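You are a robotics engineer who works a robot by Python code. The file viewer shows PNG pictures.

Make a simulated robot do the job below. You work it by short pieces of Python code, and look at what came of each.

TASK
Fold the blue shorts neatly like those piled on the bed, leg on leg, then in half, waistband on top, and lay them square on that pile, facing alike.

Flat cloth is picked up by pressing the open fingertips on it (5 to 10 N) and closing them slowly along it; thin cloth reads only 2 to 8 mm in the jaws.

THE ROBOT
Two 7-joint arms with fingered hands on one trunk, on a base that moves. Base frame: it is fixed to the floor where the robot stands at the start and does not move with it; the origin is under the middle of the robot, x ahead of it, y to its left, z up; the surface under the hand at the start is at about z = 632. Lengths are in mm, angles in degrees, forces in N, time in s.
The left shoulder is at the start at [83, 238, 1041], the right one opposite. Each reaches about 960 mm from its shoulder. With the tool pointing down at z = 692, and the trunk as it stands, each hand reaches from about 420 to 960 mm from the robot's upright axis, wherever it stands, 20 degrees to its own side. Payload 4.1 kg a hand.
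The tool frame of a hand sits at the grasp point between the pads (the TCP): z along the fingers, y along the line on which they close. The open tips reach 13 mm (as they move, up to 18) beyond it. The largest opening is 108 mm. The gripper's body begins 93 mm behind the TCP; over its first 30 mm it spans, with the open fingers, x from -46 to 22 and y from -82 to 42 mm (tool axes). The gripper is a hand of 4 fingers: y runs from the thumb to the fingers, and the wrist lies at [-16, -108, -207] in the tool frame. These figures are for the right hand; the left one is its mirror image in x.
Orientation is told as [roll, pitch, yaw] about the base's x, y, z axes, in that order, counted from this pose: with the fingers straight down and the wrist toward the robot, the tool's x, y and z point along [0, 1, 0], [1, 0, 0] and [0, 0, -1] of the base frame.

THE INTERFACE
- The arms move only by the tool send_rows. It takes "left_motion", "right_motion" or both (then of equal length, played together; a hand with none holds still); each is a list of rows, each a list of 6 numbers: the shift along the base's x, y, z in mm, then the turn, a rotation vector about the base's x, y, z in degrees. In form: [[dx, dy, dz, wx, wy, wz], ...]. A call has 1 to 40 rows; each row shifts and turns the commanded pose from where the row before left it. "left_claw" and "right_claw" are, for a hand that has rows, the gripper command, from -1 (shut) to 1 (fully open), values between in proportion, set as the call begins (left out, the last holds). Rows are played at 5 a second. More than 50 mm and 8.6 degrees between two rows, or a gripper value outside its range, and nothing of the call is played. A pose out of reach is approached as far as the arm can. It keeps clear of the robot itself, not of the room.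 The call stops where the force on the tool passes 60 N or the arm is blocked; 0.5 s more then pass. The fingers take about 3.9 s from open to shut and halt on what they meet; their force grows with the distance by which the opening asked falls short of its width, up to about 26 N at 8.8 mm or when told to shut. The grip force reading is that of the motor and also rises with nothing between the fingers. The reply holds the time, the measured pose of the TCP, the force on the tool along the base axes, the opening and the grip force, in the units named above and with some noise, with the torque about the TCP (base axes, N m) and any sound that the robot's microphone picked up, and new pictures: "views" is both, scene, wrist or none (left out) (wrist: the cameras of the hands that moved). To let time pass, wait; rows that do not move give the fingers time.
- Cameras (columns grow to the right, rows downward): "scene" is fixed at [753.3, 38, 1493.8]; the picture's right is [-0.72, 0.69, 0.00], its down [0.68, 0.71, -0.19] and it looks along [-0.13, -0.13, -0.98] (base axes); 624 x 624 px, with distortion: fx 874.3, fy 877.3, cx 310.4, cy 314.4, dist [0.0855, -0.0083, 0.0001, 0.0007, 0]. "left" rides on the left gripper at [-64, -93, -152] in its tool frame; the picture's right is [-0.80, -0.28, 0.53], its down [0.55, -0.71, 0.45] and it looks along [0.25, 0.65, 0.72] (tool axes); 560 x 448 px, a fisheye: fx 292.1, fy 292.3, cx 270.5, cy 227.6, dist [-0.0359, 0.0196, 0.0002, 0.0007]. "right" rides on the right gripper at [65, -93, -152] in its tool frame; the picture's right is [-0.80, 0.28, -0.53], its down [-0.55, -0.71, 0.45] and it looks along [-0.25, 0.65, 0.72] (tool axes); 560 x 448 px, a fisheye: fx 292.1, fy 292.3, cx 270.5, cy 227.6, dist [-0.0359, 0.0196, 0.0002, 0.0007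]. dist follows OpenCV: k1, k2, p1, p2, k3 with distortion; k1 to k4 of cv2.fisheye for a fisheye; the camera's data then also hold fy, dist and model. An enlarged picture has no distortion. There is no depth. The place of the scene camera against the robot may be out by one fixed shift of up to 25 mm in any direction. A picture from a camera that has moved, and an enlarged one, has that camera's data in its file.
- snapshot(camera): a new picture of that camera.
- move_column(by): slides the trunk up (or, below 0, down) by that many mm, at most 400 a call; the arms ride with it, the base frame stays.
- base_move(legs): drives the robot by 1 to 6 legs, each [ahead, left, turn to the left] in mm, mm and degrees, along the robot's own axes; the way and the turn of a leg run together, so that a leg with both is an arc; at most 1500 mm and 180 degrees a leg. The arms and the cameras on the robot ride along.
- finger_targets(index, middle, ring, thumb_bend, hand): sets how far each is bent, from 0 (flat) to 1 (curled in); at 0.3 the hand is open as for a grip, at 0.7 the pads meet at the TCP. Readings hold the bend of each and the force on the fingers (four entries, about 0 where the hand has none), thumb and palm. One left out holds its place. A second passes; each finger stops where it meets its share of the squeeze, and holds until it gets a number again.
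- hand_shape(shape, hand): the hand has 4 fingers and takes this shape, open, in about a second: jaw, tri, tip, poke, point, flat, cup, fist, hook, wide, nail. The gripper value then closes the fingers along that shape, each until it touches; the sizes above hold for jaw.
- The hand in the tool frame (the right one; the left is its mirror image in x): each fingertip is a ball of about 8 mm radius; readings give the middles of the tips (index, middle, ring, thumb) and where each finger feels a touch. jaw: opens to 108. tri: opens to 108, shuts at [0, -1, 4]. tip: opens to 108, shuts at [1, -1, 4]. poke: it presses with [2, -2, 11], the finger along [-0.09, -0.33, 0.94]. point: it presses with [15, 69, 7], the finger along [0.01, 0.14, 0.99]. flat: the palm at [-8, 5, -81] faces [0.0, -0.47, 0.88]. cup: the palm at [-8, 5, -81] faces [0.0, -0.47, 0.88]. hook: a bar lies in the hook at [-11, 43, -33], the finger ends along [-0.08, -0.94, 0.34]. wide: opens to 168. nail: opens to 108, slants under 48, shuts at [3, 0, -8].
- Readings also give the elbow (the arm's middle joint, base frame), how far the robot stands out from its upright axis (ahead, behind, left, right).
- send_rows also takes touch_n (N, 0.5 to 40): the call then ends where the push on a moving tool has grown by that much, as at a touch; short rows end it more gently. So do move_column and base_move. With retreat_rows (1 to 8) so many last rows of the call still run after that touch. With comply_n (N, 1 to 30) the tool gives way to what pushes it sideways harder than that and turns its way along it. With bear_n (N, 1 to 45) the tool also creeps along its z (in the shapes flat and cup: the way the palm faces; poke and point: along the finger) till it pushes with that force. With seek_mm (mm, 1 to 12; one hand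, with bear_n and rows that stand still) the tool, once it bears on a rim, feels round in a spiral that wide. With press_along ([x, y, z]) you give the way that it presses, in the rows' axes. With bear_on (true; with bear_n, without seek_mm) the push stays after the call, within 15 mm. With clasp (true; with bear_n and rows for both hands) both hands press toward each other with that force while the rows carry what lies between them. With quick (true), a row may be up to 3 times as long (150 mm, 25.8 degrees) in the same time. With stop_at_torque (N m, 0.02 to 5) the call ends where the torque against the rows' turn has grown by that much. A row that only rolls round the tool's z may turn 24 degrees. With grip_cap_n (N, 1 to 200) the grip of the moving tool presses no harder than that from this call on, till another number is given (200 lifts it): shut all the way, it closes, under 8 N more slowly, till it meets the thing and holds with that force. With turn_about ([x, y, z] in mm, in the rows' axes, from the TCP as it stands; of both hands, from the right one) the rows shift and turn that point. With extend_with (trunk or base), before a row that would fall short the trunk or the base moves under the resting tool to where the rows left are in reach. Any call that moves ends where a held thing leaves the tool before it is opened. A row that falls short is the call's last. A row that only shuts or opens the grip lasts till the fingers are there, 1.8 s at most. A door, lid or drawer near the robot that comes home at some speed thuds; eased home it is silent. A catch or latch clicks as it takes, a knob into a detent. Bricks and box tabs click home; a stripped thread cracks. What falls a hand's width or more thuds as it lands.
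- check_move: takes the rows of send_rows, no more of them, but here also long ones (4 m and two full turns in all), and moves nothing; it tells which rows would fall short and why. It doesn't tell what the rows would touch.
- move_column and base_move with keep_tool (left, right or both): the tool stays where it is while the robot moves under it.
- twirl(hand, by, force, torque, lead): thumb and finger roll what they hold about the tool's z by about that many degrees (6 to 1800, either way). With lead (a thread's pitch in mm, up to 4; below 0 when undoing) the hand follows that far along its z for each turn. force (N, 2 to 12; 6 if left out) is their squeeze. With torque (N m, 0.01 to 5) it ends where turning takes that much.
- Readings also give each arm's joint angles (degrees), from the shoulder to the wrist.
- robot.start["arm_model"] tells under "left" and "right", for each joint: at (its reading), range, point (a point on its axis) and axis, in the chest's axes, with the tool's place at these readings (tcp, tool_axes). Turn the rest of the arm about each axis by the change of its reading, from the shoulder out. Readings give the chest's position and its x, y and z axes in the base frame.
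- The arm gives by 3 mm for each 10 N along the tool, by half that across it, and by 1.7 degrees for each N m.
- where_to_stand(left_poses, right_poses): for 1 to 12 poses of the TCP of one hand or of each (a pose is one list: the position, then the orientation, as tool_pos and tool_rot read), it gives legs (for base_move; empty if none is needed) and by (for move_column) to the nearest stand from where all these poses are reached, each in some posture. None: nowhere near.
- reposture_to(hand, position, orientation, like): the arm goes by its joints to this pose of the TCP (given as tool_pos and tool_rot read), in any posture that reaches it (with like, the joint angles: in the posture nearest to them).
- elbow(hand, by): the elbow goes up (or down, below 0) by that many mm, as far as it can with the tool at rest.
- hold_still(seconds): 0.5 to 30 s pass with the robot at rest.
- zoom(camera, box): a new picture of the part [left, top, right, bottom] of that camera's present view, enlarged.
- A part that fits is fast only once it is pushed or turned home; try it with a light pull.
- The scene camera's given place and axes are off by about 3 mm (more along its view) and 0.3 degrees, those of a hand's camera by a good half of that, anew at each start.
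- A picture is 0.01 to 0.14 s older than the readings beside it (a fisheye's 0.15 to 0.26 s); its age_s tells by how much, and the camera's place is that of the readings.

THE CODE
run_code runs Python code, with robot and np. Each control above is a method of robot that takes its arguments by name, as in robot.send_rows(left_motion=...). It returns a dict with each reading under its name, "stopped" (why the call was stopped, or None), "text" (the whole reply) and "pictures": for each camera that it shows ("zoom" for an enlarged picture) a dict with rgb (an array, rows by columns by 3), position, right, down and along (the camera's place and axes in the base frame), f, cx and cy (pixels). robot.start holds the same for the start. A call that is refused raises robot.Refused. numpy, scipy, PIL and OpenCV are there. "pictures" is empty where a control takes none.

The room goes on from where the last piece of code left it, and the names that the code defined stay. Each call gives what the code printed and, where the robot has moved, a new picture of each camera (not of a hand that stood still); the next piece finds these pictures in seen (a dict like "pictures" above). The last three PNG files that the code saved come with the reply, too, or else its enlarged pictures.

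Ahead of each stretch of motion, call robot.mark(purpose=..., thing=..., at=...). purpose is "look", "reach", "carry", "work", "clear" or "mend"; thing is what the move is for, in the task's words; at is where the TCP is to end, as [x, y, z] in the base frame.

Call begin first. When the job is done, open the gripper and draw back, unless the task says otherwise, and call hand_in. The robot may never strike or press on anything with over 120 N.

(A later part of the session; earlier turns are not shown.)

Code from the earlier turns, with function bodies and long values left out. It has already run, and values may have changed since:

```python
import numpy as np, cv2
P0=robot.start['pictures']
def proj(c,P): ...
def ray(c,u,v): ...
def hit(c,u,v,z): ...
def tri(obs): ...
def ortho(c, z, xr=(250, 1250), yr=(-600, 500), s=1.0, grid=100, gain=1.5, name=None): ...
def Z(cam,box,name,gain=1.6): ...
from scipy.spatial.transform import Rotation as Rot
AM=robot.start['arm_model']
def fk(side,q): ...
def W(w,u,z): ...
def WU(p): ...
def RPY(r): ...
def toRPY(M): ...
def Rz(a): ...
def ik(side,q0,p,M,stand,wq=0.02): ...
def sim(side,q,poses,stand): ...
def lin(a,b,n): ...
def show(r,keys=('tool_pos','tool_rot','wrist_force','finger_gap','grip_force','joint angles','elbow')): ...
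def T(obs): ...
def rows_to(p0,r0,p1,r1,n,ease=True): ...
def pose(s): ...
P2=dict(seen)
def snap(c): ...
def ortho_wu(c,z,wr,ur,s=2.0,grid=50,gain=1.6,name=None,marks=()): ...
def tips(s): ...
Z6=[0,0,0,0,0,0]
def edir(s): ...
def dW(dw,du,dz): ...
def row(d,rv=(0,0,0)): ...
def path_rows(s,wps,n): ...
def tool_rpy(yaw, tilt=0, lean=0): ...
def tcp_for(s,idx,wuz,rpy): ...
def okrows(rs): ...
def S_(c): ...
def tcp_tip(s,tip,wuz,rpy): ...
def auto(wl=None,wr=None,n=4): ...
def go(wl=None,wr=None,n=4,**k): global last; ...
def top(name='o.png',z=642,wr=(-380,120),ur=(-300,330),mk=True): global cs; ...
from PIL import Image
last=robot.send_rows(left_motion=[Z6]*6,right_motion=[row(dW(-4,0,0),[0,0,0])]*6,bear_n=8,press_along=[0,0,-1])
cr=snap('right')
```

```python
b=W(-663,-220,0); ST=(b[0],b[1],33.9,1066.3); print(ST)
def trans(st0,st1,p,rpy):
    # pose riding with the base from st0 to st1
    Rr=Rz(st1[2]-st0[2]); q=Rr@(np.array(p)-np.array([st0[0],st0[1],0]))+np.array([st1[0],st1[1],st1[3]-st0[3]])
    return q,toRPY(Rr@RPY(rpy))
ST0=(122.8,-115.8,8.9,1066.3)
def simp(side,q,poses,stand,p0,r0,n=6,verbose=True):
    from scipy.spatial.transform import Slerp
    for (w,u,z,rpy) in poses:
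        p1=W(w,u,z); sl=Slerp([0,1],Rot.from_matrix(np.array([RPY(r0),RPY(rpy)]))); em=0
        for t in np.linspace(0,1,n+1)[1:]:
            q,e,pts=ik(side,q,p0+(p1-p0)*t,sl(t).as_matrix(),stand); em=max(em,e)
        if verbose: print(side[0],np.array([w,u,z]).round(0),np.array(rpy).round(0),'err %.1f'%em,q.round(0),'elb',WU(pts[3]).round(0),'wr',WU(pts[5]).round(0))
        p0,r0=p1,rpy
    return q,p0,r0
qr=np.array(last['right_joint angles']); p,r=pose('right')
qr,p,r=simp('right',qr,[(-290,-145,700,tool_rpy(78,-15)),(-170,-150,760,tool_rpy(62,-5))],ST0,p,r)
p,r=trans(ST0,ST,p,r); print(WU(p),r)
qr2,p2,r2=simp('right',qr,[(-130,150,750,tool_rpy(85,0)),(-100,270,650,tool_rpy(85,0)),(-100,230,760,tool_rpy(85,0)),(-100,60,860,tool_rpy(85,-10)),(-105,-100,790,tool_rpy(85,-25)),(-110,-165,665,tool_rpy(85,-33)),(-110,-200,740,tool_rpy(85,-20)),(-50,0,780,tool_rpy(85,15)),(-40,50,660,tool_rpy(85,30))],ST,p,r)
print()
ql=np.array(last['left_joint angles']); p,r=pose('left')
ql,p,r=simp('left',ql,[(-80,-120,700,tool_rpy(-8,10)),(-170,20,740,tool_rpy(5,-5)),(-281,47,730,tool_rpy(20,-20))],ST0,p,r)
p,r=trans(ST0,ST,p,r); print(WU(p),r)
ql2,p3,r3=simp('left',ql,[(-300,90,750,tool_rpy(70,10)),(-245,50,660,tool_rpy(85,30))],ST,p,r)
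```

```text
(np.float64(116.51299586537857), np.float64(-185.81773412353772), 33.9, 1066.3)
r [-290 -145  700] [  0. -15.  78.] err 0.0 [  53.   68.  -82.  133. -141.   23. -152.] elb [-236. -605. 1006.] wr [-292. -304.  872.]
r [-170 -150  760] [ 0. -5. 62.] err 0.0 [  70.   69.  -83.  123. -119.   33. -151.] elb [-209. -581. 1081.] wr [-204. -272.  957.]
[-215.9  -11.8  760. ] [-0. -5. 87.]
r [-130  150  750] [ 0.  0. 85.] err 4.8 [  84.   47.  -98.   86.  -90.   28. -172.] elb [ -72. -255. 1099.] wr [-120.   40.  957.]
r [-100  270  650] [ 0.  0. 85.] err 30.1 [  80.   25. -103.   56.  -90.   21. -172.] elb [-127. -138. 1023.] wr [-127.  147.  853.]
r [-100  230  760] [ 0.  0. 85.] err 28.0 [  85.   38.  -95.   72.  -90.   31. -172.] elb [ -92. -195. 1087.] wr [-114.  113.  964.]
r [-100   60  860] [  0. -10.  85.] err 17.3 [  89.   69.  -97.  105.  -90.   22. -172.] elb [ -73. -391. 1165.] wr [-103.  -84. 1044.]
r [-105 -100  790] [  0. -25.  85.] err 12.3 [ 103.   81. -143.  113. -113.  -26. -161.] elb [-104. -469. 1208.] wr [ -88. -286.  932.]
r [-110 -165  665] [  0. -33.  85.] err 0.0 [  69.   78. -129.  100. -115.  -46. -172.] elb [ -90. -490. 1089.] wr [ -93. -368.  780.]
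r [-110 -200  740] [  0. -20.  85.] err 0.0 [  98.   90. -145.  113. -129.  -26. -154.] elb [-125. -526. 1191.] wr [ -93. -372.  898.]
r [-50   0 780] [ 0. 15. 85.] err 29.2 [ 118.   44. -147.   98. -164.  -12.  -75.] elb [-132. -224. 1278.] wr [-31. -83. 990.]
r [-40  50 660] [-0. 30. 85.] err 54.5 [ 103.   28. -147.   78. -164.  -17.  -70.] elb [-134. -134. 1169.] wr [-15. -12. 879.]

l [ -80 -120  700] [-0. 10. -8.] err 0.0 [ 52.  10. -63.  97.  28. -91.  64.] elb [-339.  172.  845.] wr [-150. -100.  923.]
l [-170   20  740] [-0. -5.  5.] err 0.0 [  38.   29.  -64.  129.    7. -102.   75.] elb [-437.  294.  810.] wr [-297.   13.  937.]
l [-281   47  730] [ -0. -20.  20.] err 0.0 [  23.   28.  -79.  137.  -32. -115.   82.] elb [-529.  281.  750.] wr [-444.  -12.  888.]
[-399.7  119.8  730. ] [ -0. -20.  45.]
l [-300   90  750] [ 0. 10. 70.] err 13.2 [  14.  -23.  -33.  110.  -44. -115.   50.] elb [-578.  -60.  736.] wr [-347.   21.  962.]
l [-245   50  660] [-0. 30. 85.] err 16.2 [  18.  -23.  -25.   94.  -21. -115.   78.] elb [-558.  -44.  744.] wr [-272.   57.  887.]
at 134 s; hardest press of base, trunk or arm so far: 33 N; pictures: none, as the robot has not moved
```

```python
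rng=np.random.default_rng(0)
def allik(side,w,u,z,rpy,stand,N=60,pr=True):
    rg=np.array(AM[side]['range']); out=[]
    for i in range(N):
        q0=rg[:,0]+(rg[:,1]-rg[:,0])*rng.random(7)
        q,e,pts=ik(side,q0,W(w,u,z),RPY(rpy),stand,wq=0.005)
        if e<1.0:
            m=np.min(np.minimum(q-rg[:,0],rg[:,1]-q))
            out.append((q,WU(pts[3]),m))
    out.sort(key=lambda o:(o[0][5]>0,o[0][2]))
    if pr:
        print(side,w,u,z,np.round(rpy))
        prev=None
        for q,e,m in out:
            if prev is not None and np.abs(q-prev).max()<14: continue
            prev=q; print('   ',q.round(0),'elb',e.round(0),'margin %.0f'%m)
    return out
import time; t0=time.time()
o=allik('right',-100,270,650,tool_rpy(85,0),ST)
o=allik('right',-110,-165,665,tool_rpy(85,-33),ST)
o=allik('right',-40,50,660,tool_rpy(85,30),ST)
o=allik('left',-245,50,660,tool_rpy(85,30),ST)
print(time.time()-t0)
```

```text
right -100 270 650 [ 0.  0. 85.]
    [  99.    6. -147.   49. -152.  -18.  -64.] elb [-222.  -31. 1093.] margin 0
    [  89.   21. -122.   70.   89.   -8.   27.] elb [-146. -104. 1066.] margin 25
    [  82.   24. -108.   70.   81.  -19.   23.] elb [-130. -132. 1030.] margin 39
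    [ 68.  24. -81.  69.  68. -36.  13.] elb [-132. -164.  953.] margin 47
    [ 61.  21. -67.  68.  61. -45.   6.] elb [-149. -171.  911.] margin 44
    [ 51.  11. -40.  65.  46. -60.  -8.] elb [-205. -158.  846.] margin 34
    [ 47.  -4. -13.  61.  27. -70. -24.] elb [-277. -116.  821.] margin 19
    [ 48. -12.   2.  59.  16. -73. -33.] elb [-310.  -89.  828.] margin 11
    [ 91. -23. 124.  45. -58. -54. -77.] elb [-341.   19. 1011.] margin 0
    [ 97. -17. 147.  43. -75. -46. -81.] elb [-317.   16. 1043.] margin 0
    [  98.   11. -147.   70.   93.   10.   45.] elb [-192.  -55. 1101.] margin 0
    [  89.   20. -135.   61.   21.    9.  101.] elb [-147. -104. 1060.] margin 12
    [  85.   21. -128.   54.   -8.   14.  123.] elb [-140. -115. 1040.] margin 19
    [ 66.  21. -71.  44. -88.  39. 154.] elb [-145. -154.  938.] margin 18
    [  60.   18.  -51.   44. -106.   47.  152.] elb [-161. -158.  905.] margin 20
    [  52.   10.  -24.   46. -130.   58.  146.] elb [-198. -151.  860.] margin 26
    [  49.    3.   -4.   48. -146.   65.  139.] elb [-234. -136.  837.] margin 18
    [  48.   -7.   17.   52. -164.   71.  130.] elb [-278. -110.  826.] margin 0
    [ 95. -22. 147.  67. 127.  52.  72.] elb [-348.   23. 1025.] margin 0
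right -110 -165 665 [  0. -33.  85.]
    [  69.   78. -129.  100. -115.  -46. -172.] elb [ -90. -490. 1089.] margin 0
    [  60.   82. -115.  101. -123.  -40. -167.] elb [-103. -519. 1076.] margin 5
    [  46.   85.  -94.  102. -134.  -32. -159.] elb [-122. -552. 1057.] margin 13
    [  34.   85.  -78.  104. -145.  -27. -150.] elb [-137. -573. 1040.] margin 19
    [  20.   84.  -58.  107. -162.  -22. -135.] elb [-158. -597. 1017.] margin 2
    [   4.   79.  -36.  114.  164.  -16. -104.] elb [-192. -624.  981.] margin 0
    [ -6.  73. -23. 119. 132. -17. -77.] elb [-226. -639.  941.] margin 25
    [-12.  62. -12. 120. 109. -26. -60.] elb [-272. -643.  884.] margin 24
    [-15.  43.   3. 121.  94. -47. -53.] elb [-343. -604.  793.] margin 23
    [-11.  20.  19. 121.  83. -73. -54.] elb [-403. -501.  713.] margin 23
    [  12.  -10.   52.  121.   63. -115.  -65.] elb [-410. -267.  697.] margin 0
    [  53.   85. -113.  122.   78.   35.  -19.] elb [-119. -548. 1072.] margin 22
    [ -3.  74. -44. 113.  12.  17.  35.] elb [-222. -636.  943.] margin 31
    [ -6.  70. -38. 109.  -7.  19.  51.] elb [-238. -639.  919.] margin 35
    [ -9.  66. -31. 105. -23.  23.  66.] elb [-256. -638.  895.] margin 39
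    [-13.  47.  -7.  99. -62.  42.  95.] elb [-321. -608.  807.] margin 45
    [ -9.  21.  20.  98. -90.  73. 103.] elb [-392. -495.  713.] margin 42
    [  14.   -9.   65.  101. -124.  115.   90.] elb [-400. -268.  698.] margin 0
right -40 50 660 [-0. 30. 85.]
    [  99.   31. -134.   83.  123.  -29.   -3.] elb [-123. -145. 1150.] margin 13
    [  90.   39. -118.   86.  102.  -40.    7.] elb [ -91. -198. 1111.] margin 29
    [  80.   42. -101.   86.   90.  -52.    9.] elb [ -78. -236. 1061.] margin 46
    [ 66.  42. -79.  86.  77. -67.   7.] elb [ -82. -266.  988.] margin 48
    [ 48.  30. -44.  83.  54. -91.  -4.] elb [-137. -262.  865.] margin 24
    [  42.   19.  -28.   80.   40. -101.  -14.] elb [-184. -233.  820.] margin 14
    [  42.   -3.    3.   73.    5. -108.  -38.] elb [-277. -144.  798.] margin 7
    [ 56. -22.  47.  66. -35. -97. -63.] elb [-340.  -46.  864.] margin 1
    [ 87. -23. 113.  61. -77. -72. -78.] elb [-336.   14.  996.] margin 0
    [  97.   31. -147.   68.  -22.   32.  139.] elb [-113. -157. 1134.] margin 0
    [  91.   36. -132.   64.  -43.   39.  150.] elb [ -97. -185. 1108.] margin 15
    [  54.   34.  -45.   62. -118.   83.  158.] elb [-112. -260.  910.] margin 14
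    [  42.   13.   -1.   68. -160.  103.  138.] elb [-200. -215.  814.] margin 4
    [ 43.  -8.  32.  76. 164. 107. 114.] elb [-288. -132.  801.] margin 0
    [ 56. -23.  65.  82. 136.  98.  94.] elb [-346.  -50.  856.] margin 0
    [ 92. -23. 127.  85. 105.  69.  77.] elb [-343.   20. 1016.] margin 0
left -245 50 660 [-0. 30. 85.]
    [ 108.   14. -129.  110.   85.  -37.  164.] elb [-408.  191. 1176.] margin 8
    [  98.   20. -118.  110.   79.  -52.  162.] elb [-433.  245. 1127.] margin 10
    [  83.   25. -101.  110.   72.  -71.  157.] elb [-471.  288. 1040.] margin 15
    [ 60.  23. -77. 109.  58. -96. 146.] elb [-523.  281.  905.] margin 19
    [  41.   11.  -57.  105.   38. -115.  128.] elb [-557.  198.  793.] margin 0
    [  96.   19. -115.   86.  -85.   54.  -46.] elb [-431.  244. 1111.] margin 32
    [ 83.  23. -97.  87. -99.  70. -47.] elb [-463.  279. 1039.] margin 45
    [  69.   24.  -77.   87. -113.   86.  -51.] elb [-496.  286.  957.] margin 29
    [  50.   17.  -52.   90. -135.  106.  -64.] elb [-535.  246.  849.] margin 9
    [  41.   10.  -39.   92. -151.  115.  -76.] elb [-551.  195.  795.] margin 0
22.117058277130127
at 134 s; hardest press of base, trunk or arm so far: 33 N; pictures: none, as the robot has not moved
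```

```python
b=W(-665,-295,0); ST=(b[0],b[1],44.7,1066.3); print(ST)
qr=np.array(last['right_joint angles']); p,r=pose('right')
qr,p,r=simp('right',qr,[(-295,-150,695,tool_rpy(79,-18)),(-250,-230,760,tool_rpy(65,-10)),(-190,-290,800,tool_rpy(50,0))],ST0,p,r)
p,r=trans(ST0,ST,p,r); print(WU(p),r)
q0=np.array([68,35,-75,95,70,-50,10.])
qr2,p2,r2=simp('right',q0,[(-110,130,800,tool_rpy(85,0))],ST,W(-110,130,800),tool_rpy(85,0))
qr2,p2,r2=simp('right',qr2,[(-100,270,650,tool_rpy(85,0)),(-100,230,760,tool_rpy(85,0)),(-100,60,860,tool_rpy(85,-10)),(-105,-100,790,tool_rpy(85,-25)),(-110,-165,665,tool_rpy(85,-33)),(-110,-200,740,tool_rpy(85,-20)),(-50,0,780,tool_rpy(85,15)),(-40,50,660,tool_rpy(85,30))],ST,p2,r2)
print()
ql=np.array(last['left_joint angles']); p,r=pose('left')
ql,p,r=simp('left',ql,[(-70,-130,700,tool_rpy(-8,10)),(-100,-90,730,tool_rpy(0,0))],ST0,p,r)
p,r=trans(ST0,ST,p,r); print(WU(p),r)
ql2,p3,r3=simp('left',ql,[(-380,110,740,tool_rpy(55,-10)),(-300,90,750,tool_rpy(70,10)),(-245,50,660,tool_rpy(85,30))],ST,p,r)
o=allik('left',-245,50,660,tool_rpy(85,30),ST,N=40)
for k in ['P0','P2','P4','P13']:
    v=globals().get(k); print(k,type(v),list(v.keys()) if isinstance(v,dict) else None)
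```

```text
(np.float64(107.5937524105172), np.float64(-260.3123453124883), 44.7, 1066.3)
r [-295 -150  695] [ -0. -18.  79.] err 0.0 [  50.   69.  -83.  132. -144.   18. -153.] elb [-247. -615. 1003.] wr [-295. -318.  858.]
r [-250 -230  760] [ -0. -10.  65.] err 0.0 [  59.   86.  -83.  138. -130.   23. -150.] elb [-292. -664. 1101.] wr [-283. -370.  945.]
r [-190 -290  800] [ 0.  0. 50.] err 0.0 [  69.   94.  -85.  132. -108.   32. -158.] elb [-321. -676. 1150.] wr [-238. -388. 1007.]
[-199.1 -132.   800. ] [ 0.   0.  85.8]
r [-110  130  800] [ 0.  0. 85.] err 0.0 [ 63.  56. -67. 107.  63. -52.  29.] elb [ -54. -319. 1019.] wr [ -93.   22. 1007.]
r [-100  270  650] [ 0.  0. 85.] err 0.0 [ 64.  28. -73.  63.  67. -39.  10.] elb [-139. -167.  940.] wr [-83. 162. 857.]
r [-100  230  760] [ 0.  0. 85.] err 0.0 [ 67.  41. -70.  84.  66. -49.  20.] elb [ -88. -221.  995.] wr [-83. 122. 967.]
r [-100   60  860] [  0. -10.  85.] err 0.0 [ 56.  72. -60. 122.  61. -43.  31.] elb [ -48. -424. 1046.] wr [ -83.  -82. 1045.]
r [-105 -100  790] [  0. -25.  85.] err 0.0 [  3.  85. -34. 131.  28. -11.  40.] elb [-125. -613. 1018.] wr [ -88. -286.  932.]
r [-110 -165  665] [  0. -33.  85.] err 0.0 [-16.  70. -31. 117.  19.   9.  27.] elb [-196. -658.  925.] wr [ -93. -368.  780.]
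r [-110 -200  740] [  0. -20.  85.] err 0.0 [-24.  89. -21. 130.  23.  -1.  38.] elb [-166. -666. 1052.] wr [ -93. -372.  898.]
r [-50   0 780] [ 0. 15. 85.] err 0.0 [ 54.  65. -56. 110.  75. -67.  14.] elb [ -50. -394. 1014.] wr [ -33.  -51. 1008.]
r [-40  50 660] [-0. 30. 85.] err 0.0 [ 58.  45. -67.  82.  73. -73.   7.] elb [ -79. -273.  958.] wr [-24.  60. 893.]

l [ -70 -130  700] [-0. 10. -8.] err 0.0 [ 53.   9. -63.  94.  28. -90.  64.] elb [-333.  161.  849.] wr [-140. -110.  923.]
l [-100  -90  730] [0. 0. 0.] err 0.0 [ 48.  14. -65. 109.  15. -97.  74.] elb [-360.  200.  829.] wr [-209.  -84.  937.]
[-243.1   82.9  730. ] [ 0.   0.  35.8]
l [-380  110  740] [  0. -10.  55.] err 0.0 [  34.   22.  -67.  128.   -8. -115.   82.] elb [-721.  154.  775.] wr [-465.   -6.  925.]
l [-300   90  750] [ 0. 10. 70.] err 0.0 [  25.  -23.  -28.   99.  -33. -115.   49.] elb [-569.  -80.  760.] wr [-334.   26.  973.]
l [-245   50  660] [-0. 30. 85.] err 2.0 [  31.  -23.  -24.   80.  -13. -113.   76.] elb [-551.  -64.  775.] wr [-261.   60.  893.]
left -245 50 660 [-0. 30. 85.]
    [ 124.  -14. -147.   87.  162.  -20.   99.] elb [-414.  -28. 1184.] margin 0
    [ 119.   -6. -141.   93.  129.  -22.  124.] elb [-428.   28. 1191.] margin 6
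    [ 82.  19. -98.  96.  75. -71. 139.] elb [-539.  213. 1026.] margin 33
    [  56.   12.  -67.   94.   51. -100.  124.] elb [-584.  171.  867.] margin 15
    [  39.   -5.  -44.   87.   19. -115.  100.] elb [-581.   50.  779.] margin 0
    [  31.  -23.  -24.   80.  -13. -113.   76.] elb [-551.  -64.  775.] margin 0
    [ 113.    1. -147.   77.  -31.   30.  -86.] elb [-446.   86. 1171.] margin 0
    [  88.   16. -103.   72.  -89.   63.  -65.] elb [-515.  195. 1059.] margin 39
    [  77.   17.  -86.   73. -104.   76.  -66.] elb [-540.  206.  997.] margin 39
    [  68.   16.  -71.   73. -118.   88.  -70.] elb [-559.  199.  940.] margin 27
P0 <class 'dict'> ['scene', 'right', 'left']
P2 <class 'dict'> ['scene', 'right', 'left']
P4 <class 'dict'> ['scene', 'right', 'left']
P13 <class 'dict'> ['scene', 'right', 'left']
at 134 s; hardest press of base, trunk or arm so far: 33 N; pictures: none, as the robot has not moved
```

```python
ims=[]
for k in ['P0','P2','P4','P13']:
    im=globals()[k]['right']['rgb']; ims.append(np.clip(im*1.8,0,255).astype(np.uint8))
Image.fromarray(np.vstack([np.hstack(ims[:2]),np.hstack(ims[2:])])).save('a.png')
Image.fromarray(np.clip(P0['scene']['rgb']*1.6,0,255).astype(np.uint8)).save('b.png')
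print(robot.start['text'][:1500])
```

```text
time_s: 0.0
left_tool_pos: [631.3, 235.8, 823.2]
left_tool_rot: [0.0, 0.1, 0.0]
left_wrist_force: [0.0, 0.0, 0.0]
left_ft_torque: [0.0, 0.0, 0.0]
left_finger_gap: 107.6
left_grip_force: 0.0
left_shape: jaw
left_bend: [0.3, 0.3, 0.3, 0.3]
left_finger forces: [0.0, 0.0, 0.0, 0.0, 0.0, 0.1]
left_fingertips: [[-9.1, 60.7, 4.2], [10.5, 62.7, 3.6], [27.6, 61.9, -0.1], [6.8, -60.5, 1.6]]
left_joint angles: [35.9, 11.2, -4.2, 118.1, 8.2, -114.8, 18.0]
left_elbow: [331.0, 283.0, 752.0]
right_tool_pos: [624.7, -229.5, 911.2]
right_tool_rot: [0.1, 0.1, 0.1]
right_wrist_force: [0.0, 0.0, 0.0]
right_ft_torque: [0.0, 0.0, 0.0]
right_finger_gap: 107.8
right_grip_force: 0.0
right_shape: jaw
right_bend: [0.3, 0.3, 0.3, 0.3]
right_finger forces: [0.1, 0.0, 0.0, 0.0, 0.0, 0.0]
right_fingertips: [[8.3, 60.7, 5.0], [-9.4, 61.5, 3.5], [-27.6, 62.6, -0.5], [-7.5, -60.6, 1.8]]
right_joint angles: [63.2, 63.8, -37.8, 107.1, -117.7, 87.9, -130.7]
right_elbow: [348.0, -519.0, 1029.0]
trunk travel left (down, up): [-544.0, 396.0]
robot x, y, heading: [1.4, -2.4, -0.1]
stands out: [710.0, 290.0, 340.0, 600.0]
chest position: [4.3, -0.7, 1037.2]
chest axes: [[1.0, 0.0, -0.0042], [0.0, 1.0, 0.0007], [0.0042, -0.0007, 1.0]]
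at 134 s; hardest press of base, trunk or arm so far: 33 N; pictures: a.png, b.png
```

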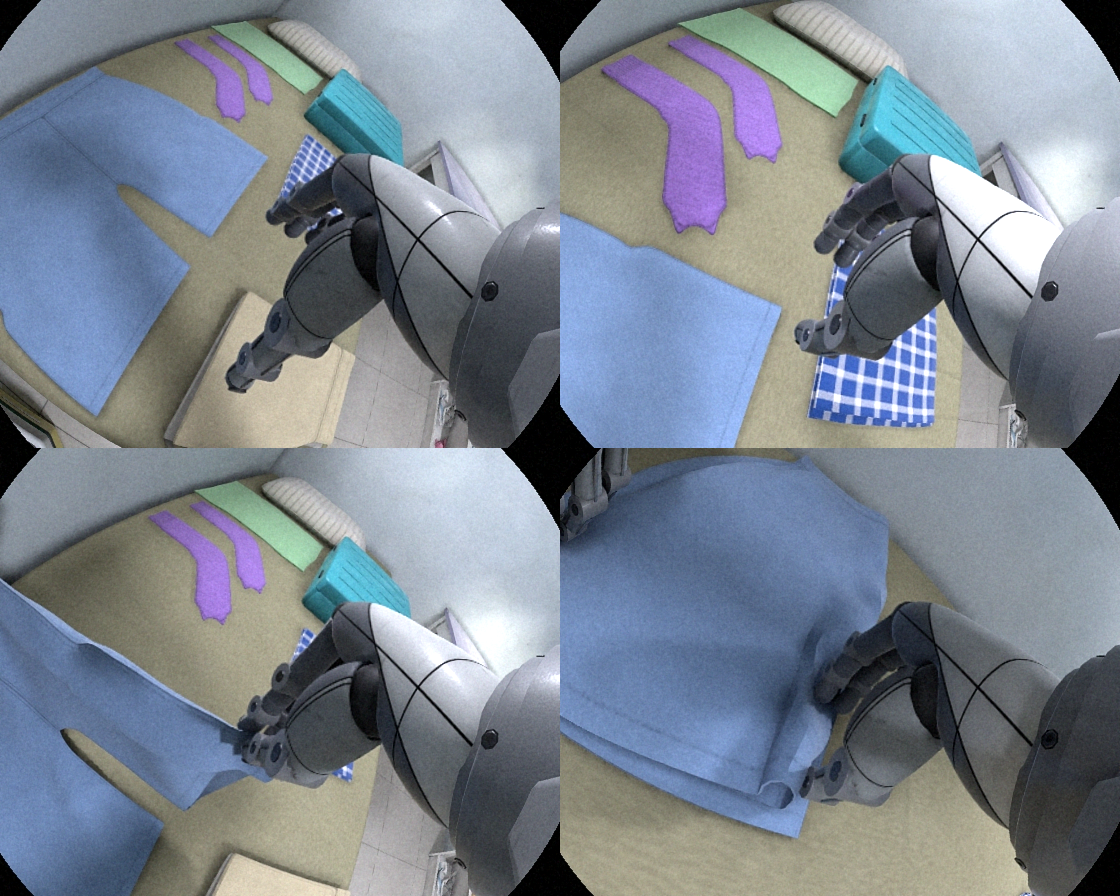

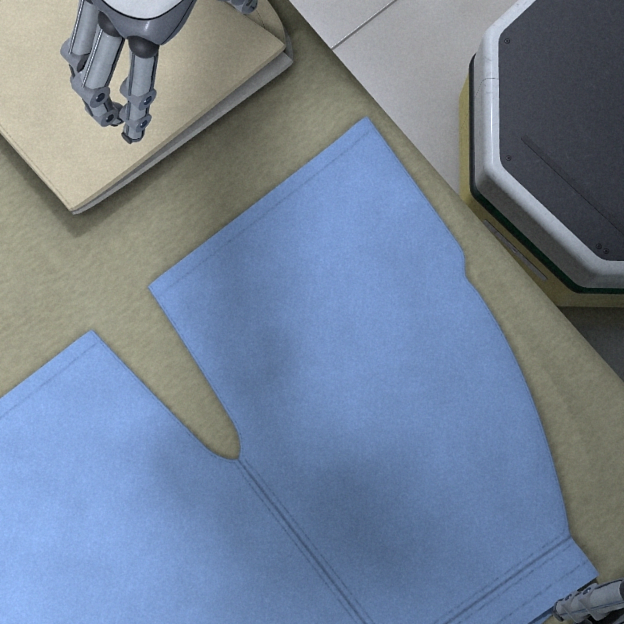

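```python
robot.mark(purpose='mend',thing='blue shorts',at=[float(x) for x in W(-67,-139,655)])
last=robot.send_rows(left_motion=[row(dW(4.3,-1.3,0),[0,0,0])]*3,right_motion=[Z6]*3,bear_n=8,press_along=[0,0,-1])
show(last); b=Z('left',[220,180,370,300],'b.png',2.0)
wl=[(W(-66,-141,675),tool_rpy(-10,14)),(W(-70,-125,705),tool_rpy(-7,8)),(W(-80,-100,725),tool_rpy(-3,2)),(W(-95,-85,730),tool_rpy(0,-3))]
wr=[(W(-298,-143,678),tool_rpy(80,-19)),(W(-290,-185,725),tool_rpy(74,-16)),(W(-250,-245,770),tool_rpy(62,-9)),(W(-190,-290,800),tool_rpy(50,0))]
robot.mark(purpose='clear',thing='blue shorts',at=[float(x) for x in wr[-1][0]])
print(go(wl,wr,n=8)); show(last); top()
```

```text
t 135.2 stopped None base [122.8, -115.8, 8.9] chest [125.4, -114.1, 1066.3]
  left {'tool_pos': [717.0, -163.8, 654.9], 'tool_rot': [0.1, 14.6, -10.2], 'wrist_force': [-1.8, 2.1, 7.2], 'finger_gap': 48.0, 'grip_force': 0.1, 'joint angles': [53.2, 6.0, -64.8, 85.8, 31.0, -85.7, 60.7], 'elbow': [480.0, 145.0, 843.0]} | wu [ -67.1 -142.6  654.9] elb wu [-331.6  143.   843. ]
  right {'tool_pos': [486.3, -141.5, 657.4], 'tool_rot': [-0.3, -19.7, 80.2], 'wrist_force': [4.1, 0.0, 8.5], 'finger_gap': 49.1, 'grip_force': 0.1, 'joint angles': [45.6, 65.5, -82.5, 128.5, -148.9, 15.4, -154.0], 'elbow': [489.0, -611.0, 968.0]} | wu [-298.9 -141.7  657.4] elb wu [-252.8 -609.   968. ]
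True
t 138.1 stopped None base [122.8, -115.8, 8.9] chest [126.5, -114.3, 1066.6]
  left {'tool_pos': [694.8, -103.5, 727.9], 'tool_rot': [0.0, -2.5, 0.0], 'wrist_force': [0.9, -0.2, 0.6], 'finger_gap': 49.1, 'grip_force': 0.1, 'joint angles': [47.6, 15.5, -65.5, 109.7, 12.0, -96.2, 74.0], 'elbow': [454.0, 213.0, 825.0]} | wu [-94.8 -84.6 727.9] elb wu [-363.8  208.3  825. ]
  right {'tool_pos': [579.8, -297.8, 796.2], 'tool_rot': [0.5, -0.3, 50.0], 'wrist_force': [0.1, 0.0, -1.9], 'finger_gap': 48.6, 'grip_force': 0.0, 'joint angles': [65.9, 93.6, -82.0, 132.7, -108.9, 32.5, -157.3], 'elbow': [412.0, -673.0, 1144.0]} | wu [-191.3 -288.7  796.2] elb wu [-323.8 -677.8 1144. ]
at 138 s; hardest press of base, trunk or arm so far: 33 N; pictures: scene, right, left, b.png, o.png
```

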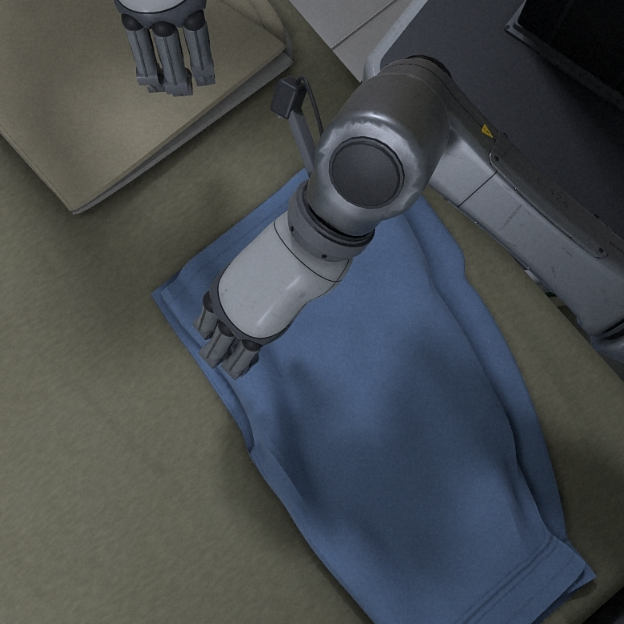

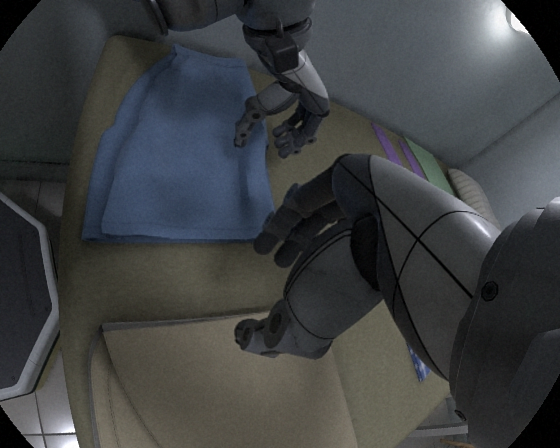

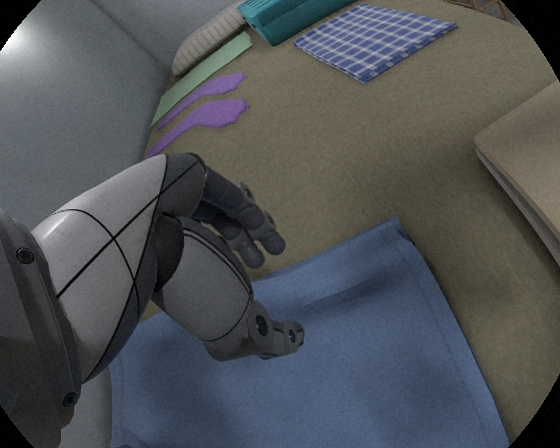

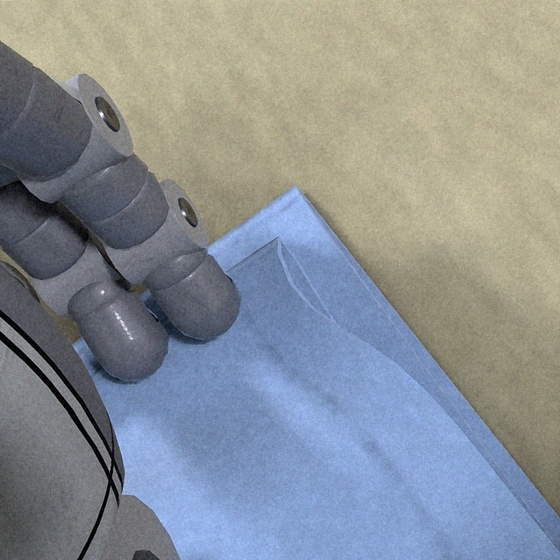

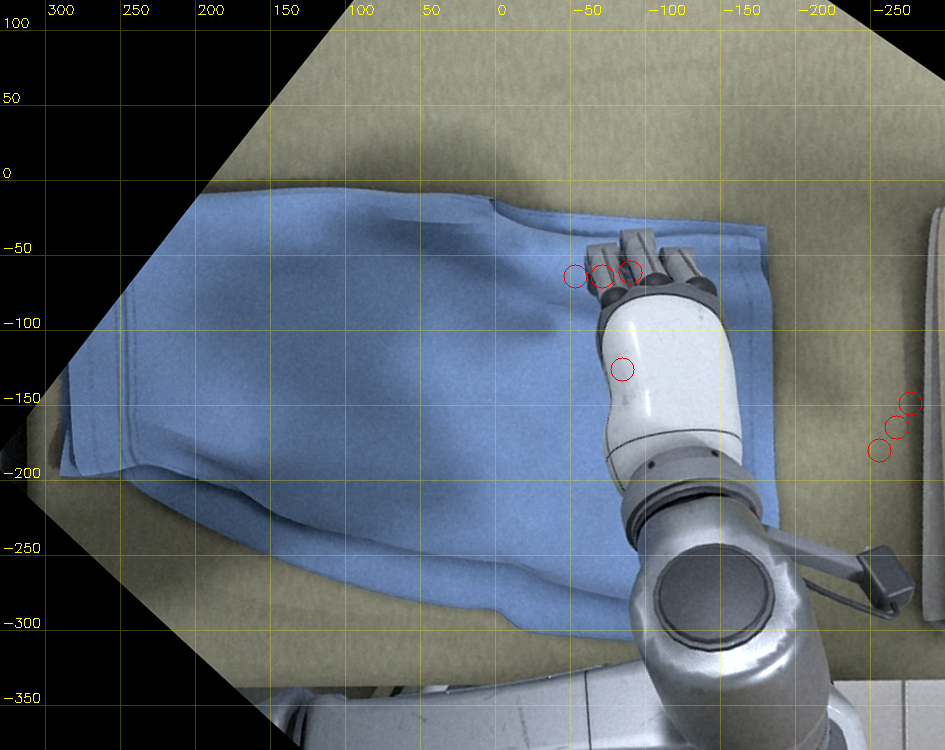

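```python
Q1={k:snap(k) for k in ('scene','right','left')}
za=Z('right',[70,30,290,250],'a.png',2.0)
zb=Z('right',[70,270,250,448],'b.png',2.0)
zc=Z('scene',[30,0,330,240],'c.png',1.8)
```

```text
at 138 s; hardest press of base, trunk or arm so far: 33 N; pictures: a.png, b.png, c.png
```

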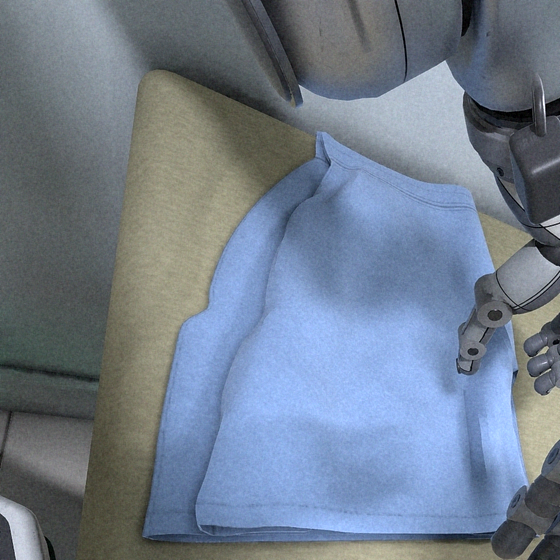

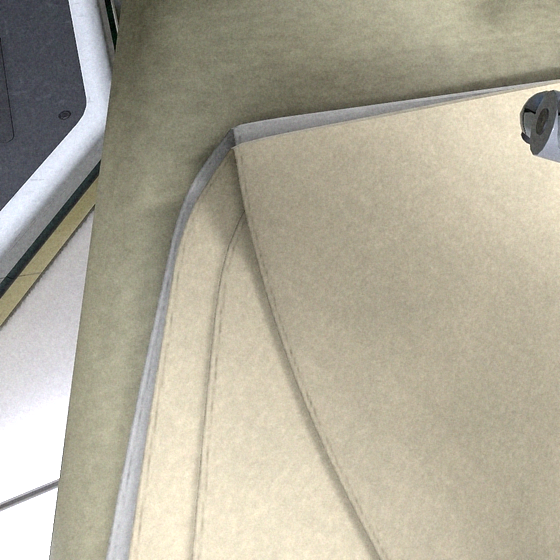

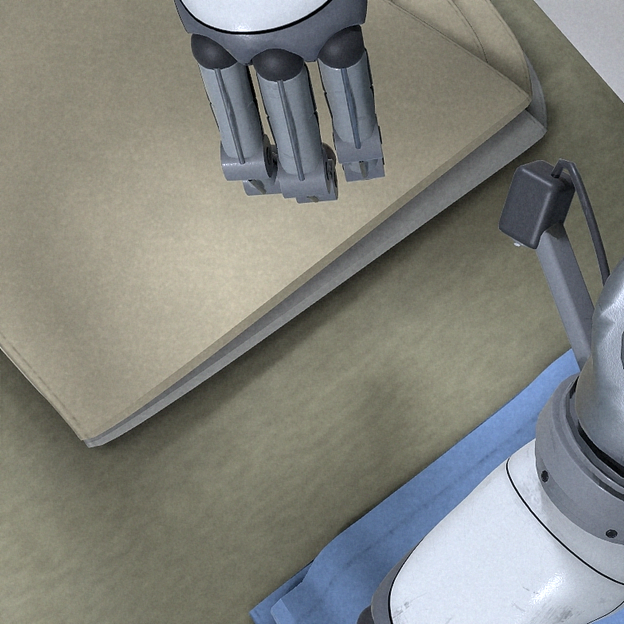

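```python
zd=Z('left',[455,100,535,180],'a.png',2.0)
print(T([(S_(zc),528,100),(zb,233,148)]))
ze=Z('scene',[45,170,125,250],'b.png',2.0)
zf=Z('right',[330,300,480,448],'c.png',2.0)
```

```text
(array([-290.6, -293.5,  666.3]), array([1.5, 1.5]))
at 138 s; hardest press of base, trunk or arm so far: 33 N; pictures: a.png, b.png, c.png
```

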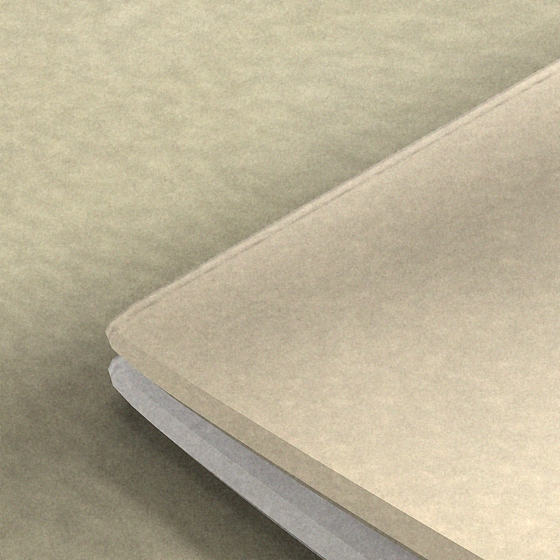

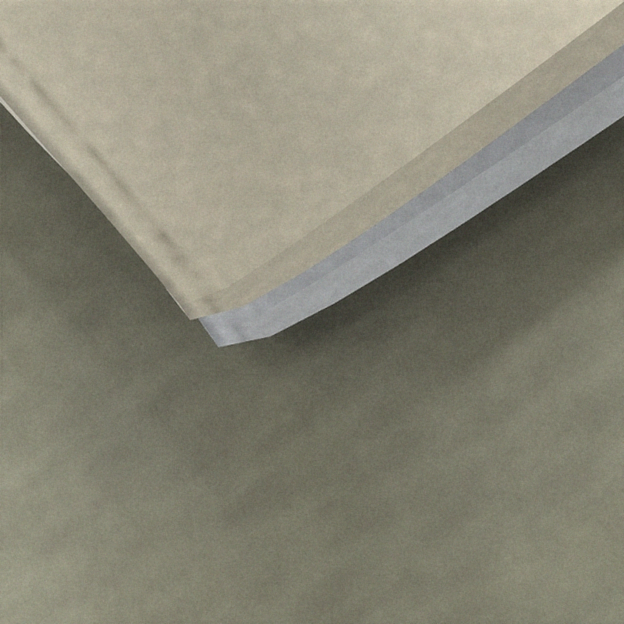

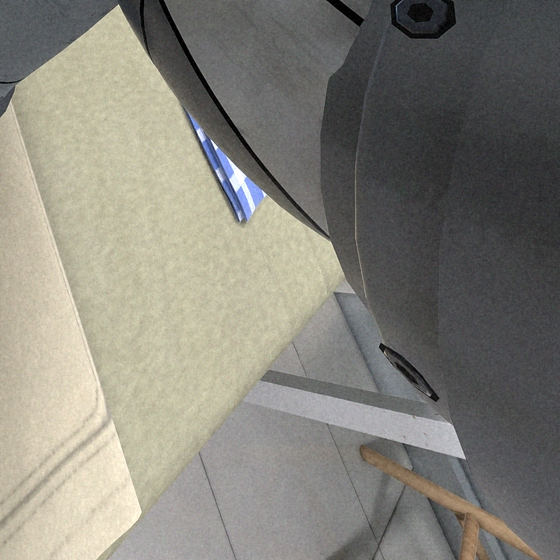

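```python
print('far-left',T([(S_(ze),192,318),(zd,107,334)]), 'grey',T([(S_(ze),220,346),(zd,109,374)]))
for z in (660,666,672): print(z,'far-right corner',WU(hit(zf,140,517,z)))
ortho_wu(Q1['right'],668,(-360,20),(-600,-240),s=2,gain=2.0,name='a.png')
ortho_wu(P0['right'],668,(-360,20),(-600,-240),s=2,gain=1.7,name='b.png')
ortho_wu(S_(P2['scene']),668,(-360,20),(-600,-240),s=2,gain=1.7,name='c.png')
```

```text
far-left (array([ -17.9, -291.8,  656.2]), array([1.1, 1.1])) grey (array([ -18. , -293.5,  639. ]), array([1.3, 1.3]))
660 far-right corner [ -13.6 -548.3  660. ]
666 far-right corner [ -19.4 -543.7  666. ]
672 far-right corner [ -25.3 -539.2  672. ]
at 138 s; hardest press of base, trunk or arm so far: 33 N; pictures: a.png, b.png, c.png
```

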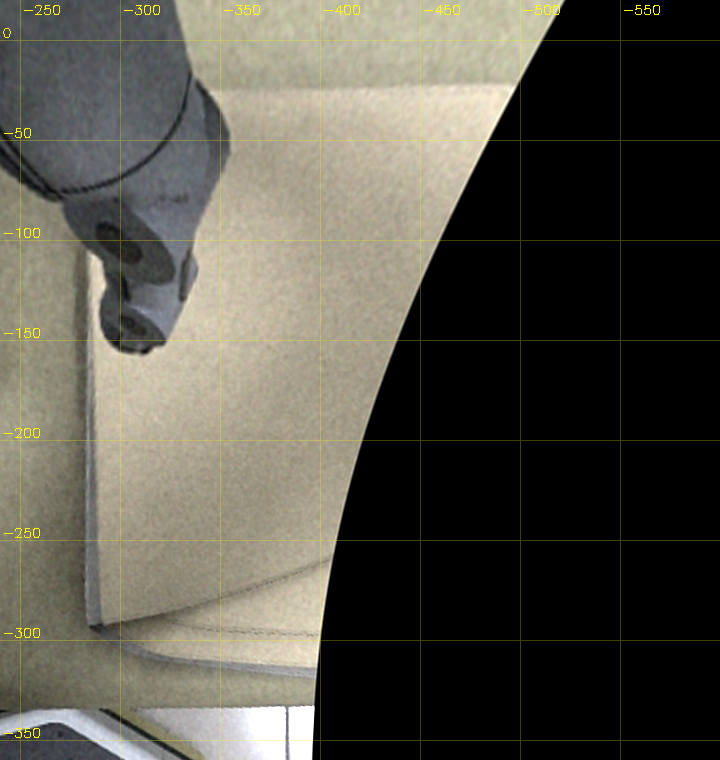

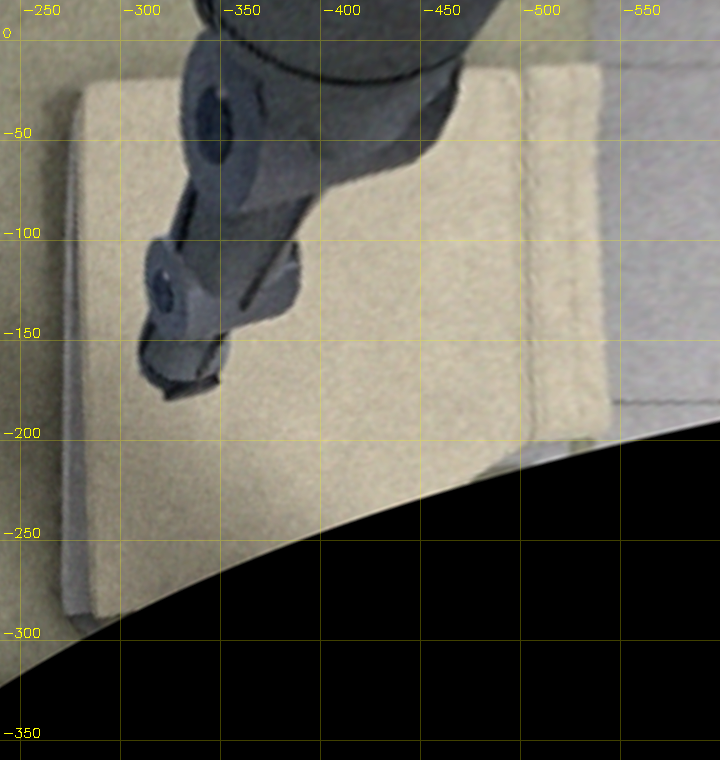

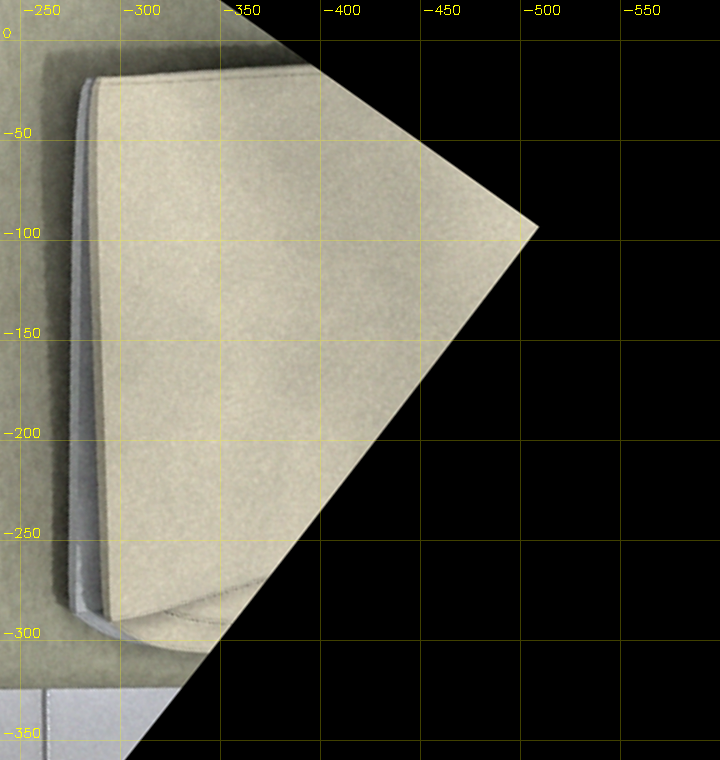

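```python
robot.mark(purpose='reach',thing='waistband of the blue shorts',at=[float(x) for x in W(-199,-132,798)])
last=robot.base_move(legs=[[-80,-124,35.8]])
show(last); print(WU(list(last['robot x, y, heading'][:2])+[0])); top()
```

```text
t 140.2 stopped None base [109.7, -256.1, 44.9] chest [109.2, -255.6, 1066.6]
  left {'tool_pos': [563.7, 86.0, 727.6], 'tool_rot': [0.0, -2.5, 35.8], 'wrist_force': [-0.5, 1.6, 1.9], 'finger_gap': 49.1, 'grip_force': 0.1, 'joint angles': [47.6, 15.5, -65.5, 109.7, 12.1, -96.1, 74.0], 'elbow': [183.0, 202.0, 825.0]} | wu [-242.8   92.   727.6] elb wu [-632.6  172.3  825. ]
  right {'tool_pos': [584.5, -139.3, 796.2], 'tool_rot': [0.5, -0.3, 85.8], 'wrist_force': [-0.5, -1.5, -0.3], 'finger_gap': 48.6, 'grip_force': 0.1, 'joint angles': [65.9, 93.6, -82.0, 132.7, -108.8, 32.4, -157.4], 'elbow': [667.0, -542.0, 1144.0]} | wu [-201.3 -130.5  796.2] elb wu [ -82.  -523.8 1144. ]
[-663.3 -290.6    0. ]
at 140 s; hardest press of base, trunk or arm so far: 33 N; pictures: scene, right, left, o.png
```

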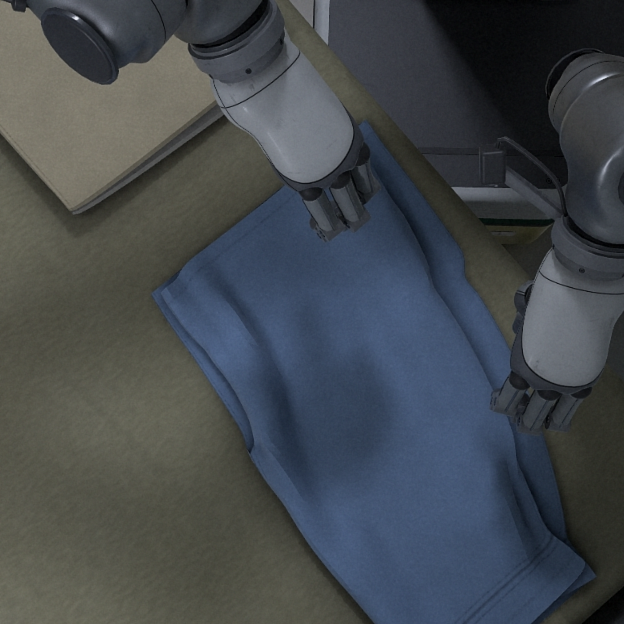

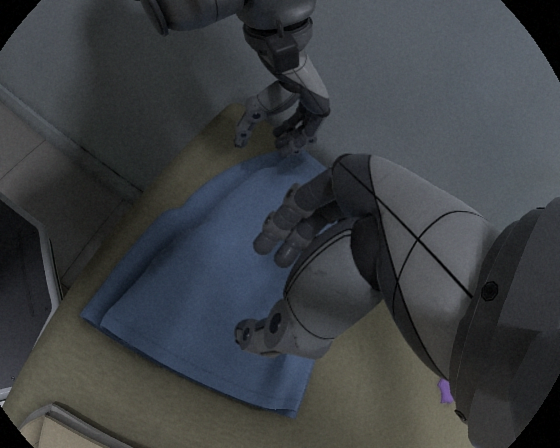

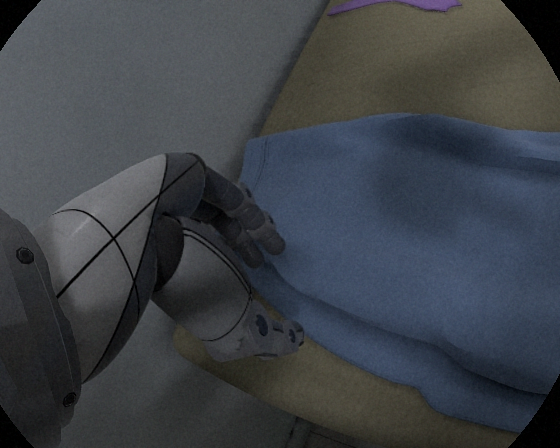

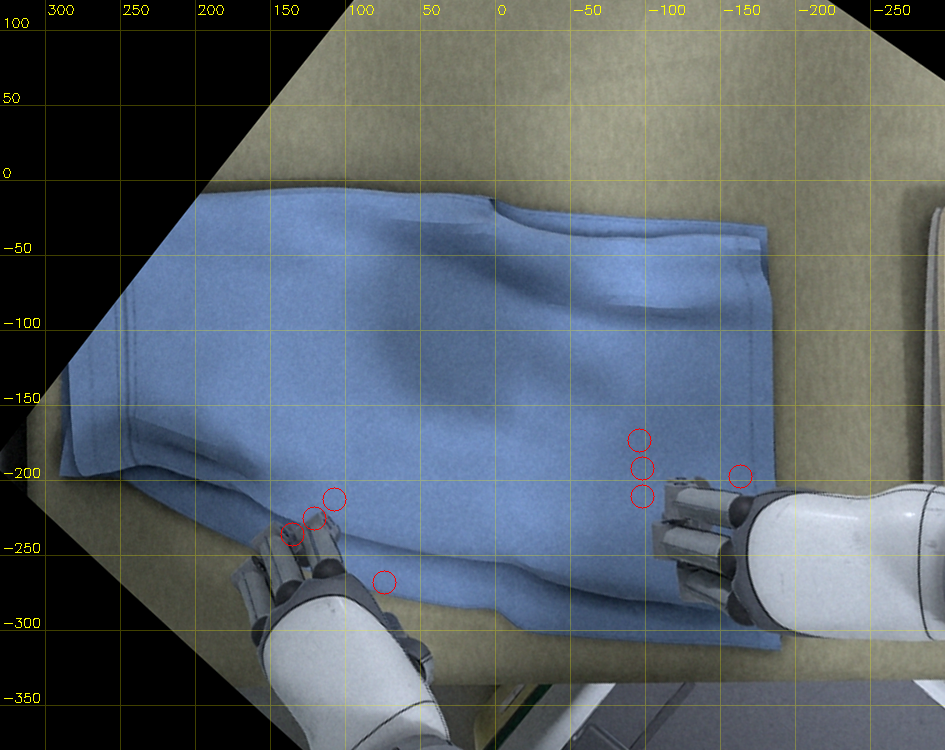

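```python
Q2={k:snap(k) for k in ('scene','right','left')}
za=Z('left',[290,250,560,448],'a.png',2.2)
zb=Z('left',[210,110,330,210],'b.png',2.2)
zc=Z('scene',[440,440,624,624],'c.png',2.0)
```

```text
at 140 s; hardest press of base, trunk or arm so far: 33 N; pictures: a.png, b.png, c.png
```

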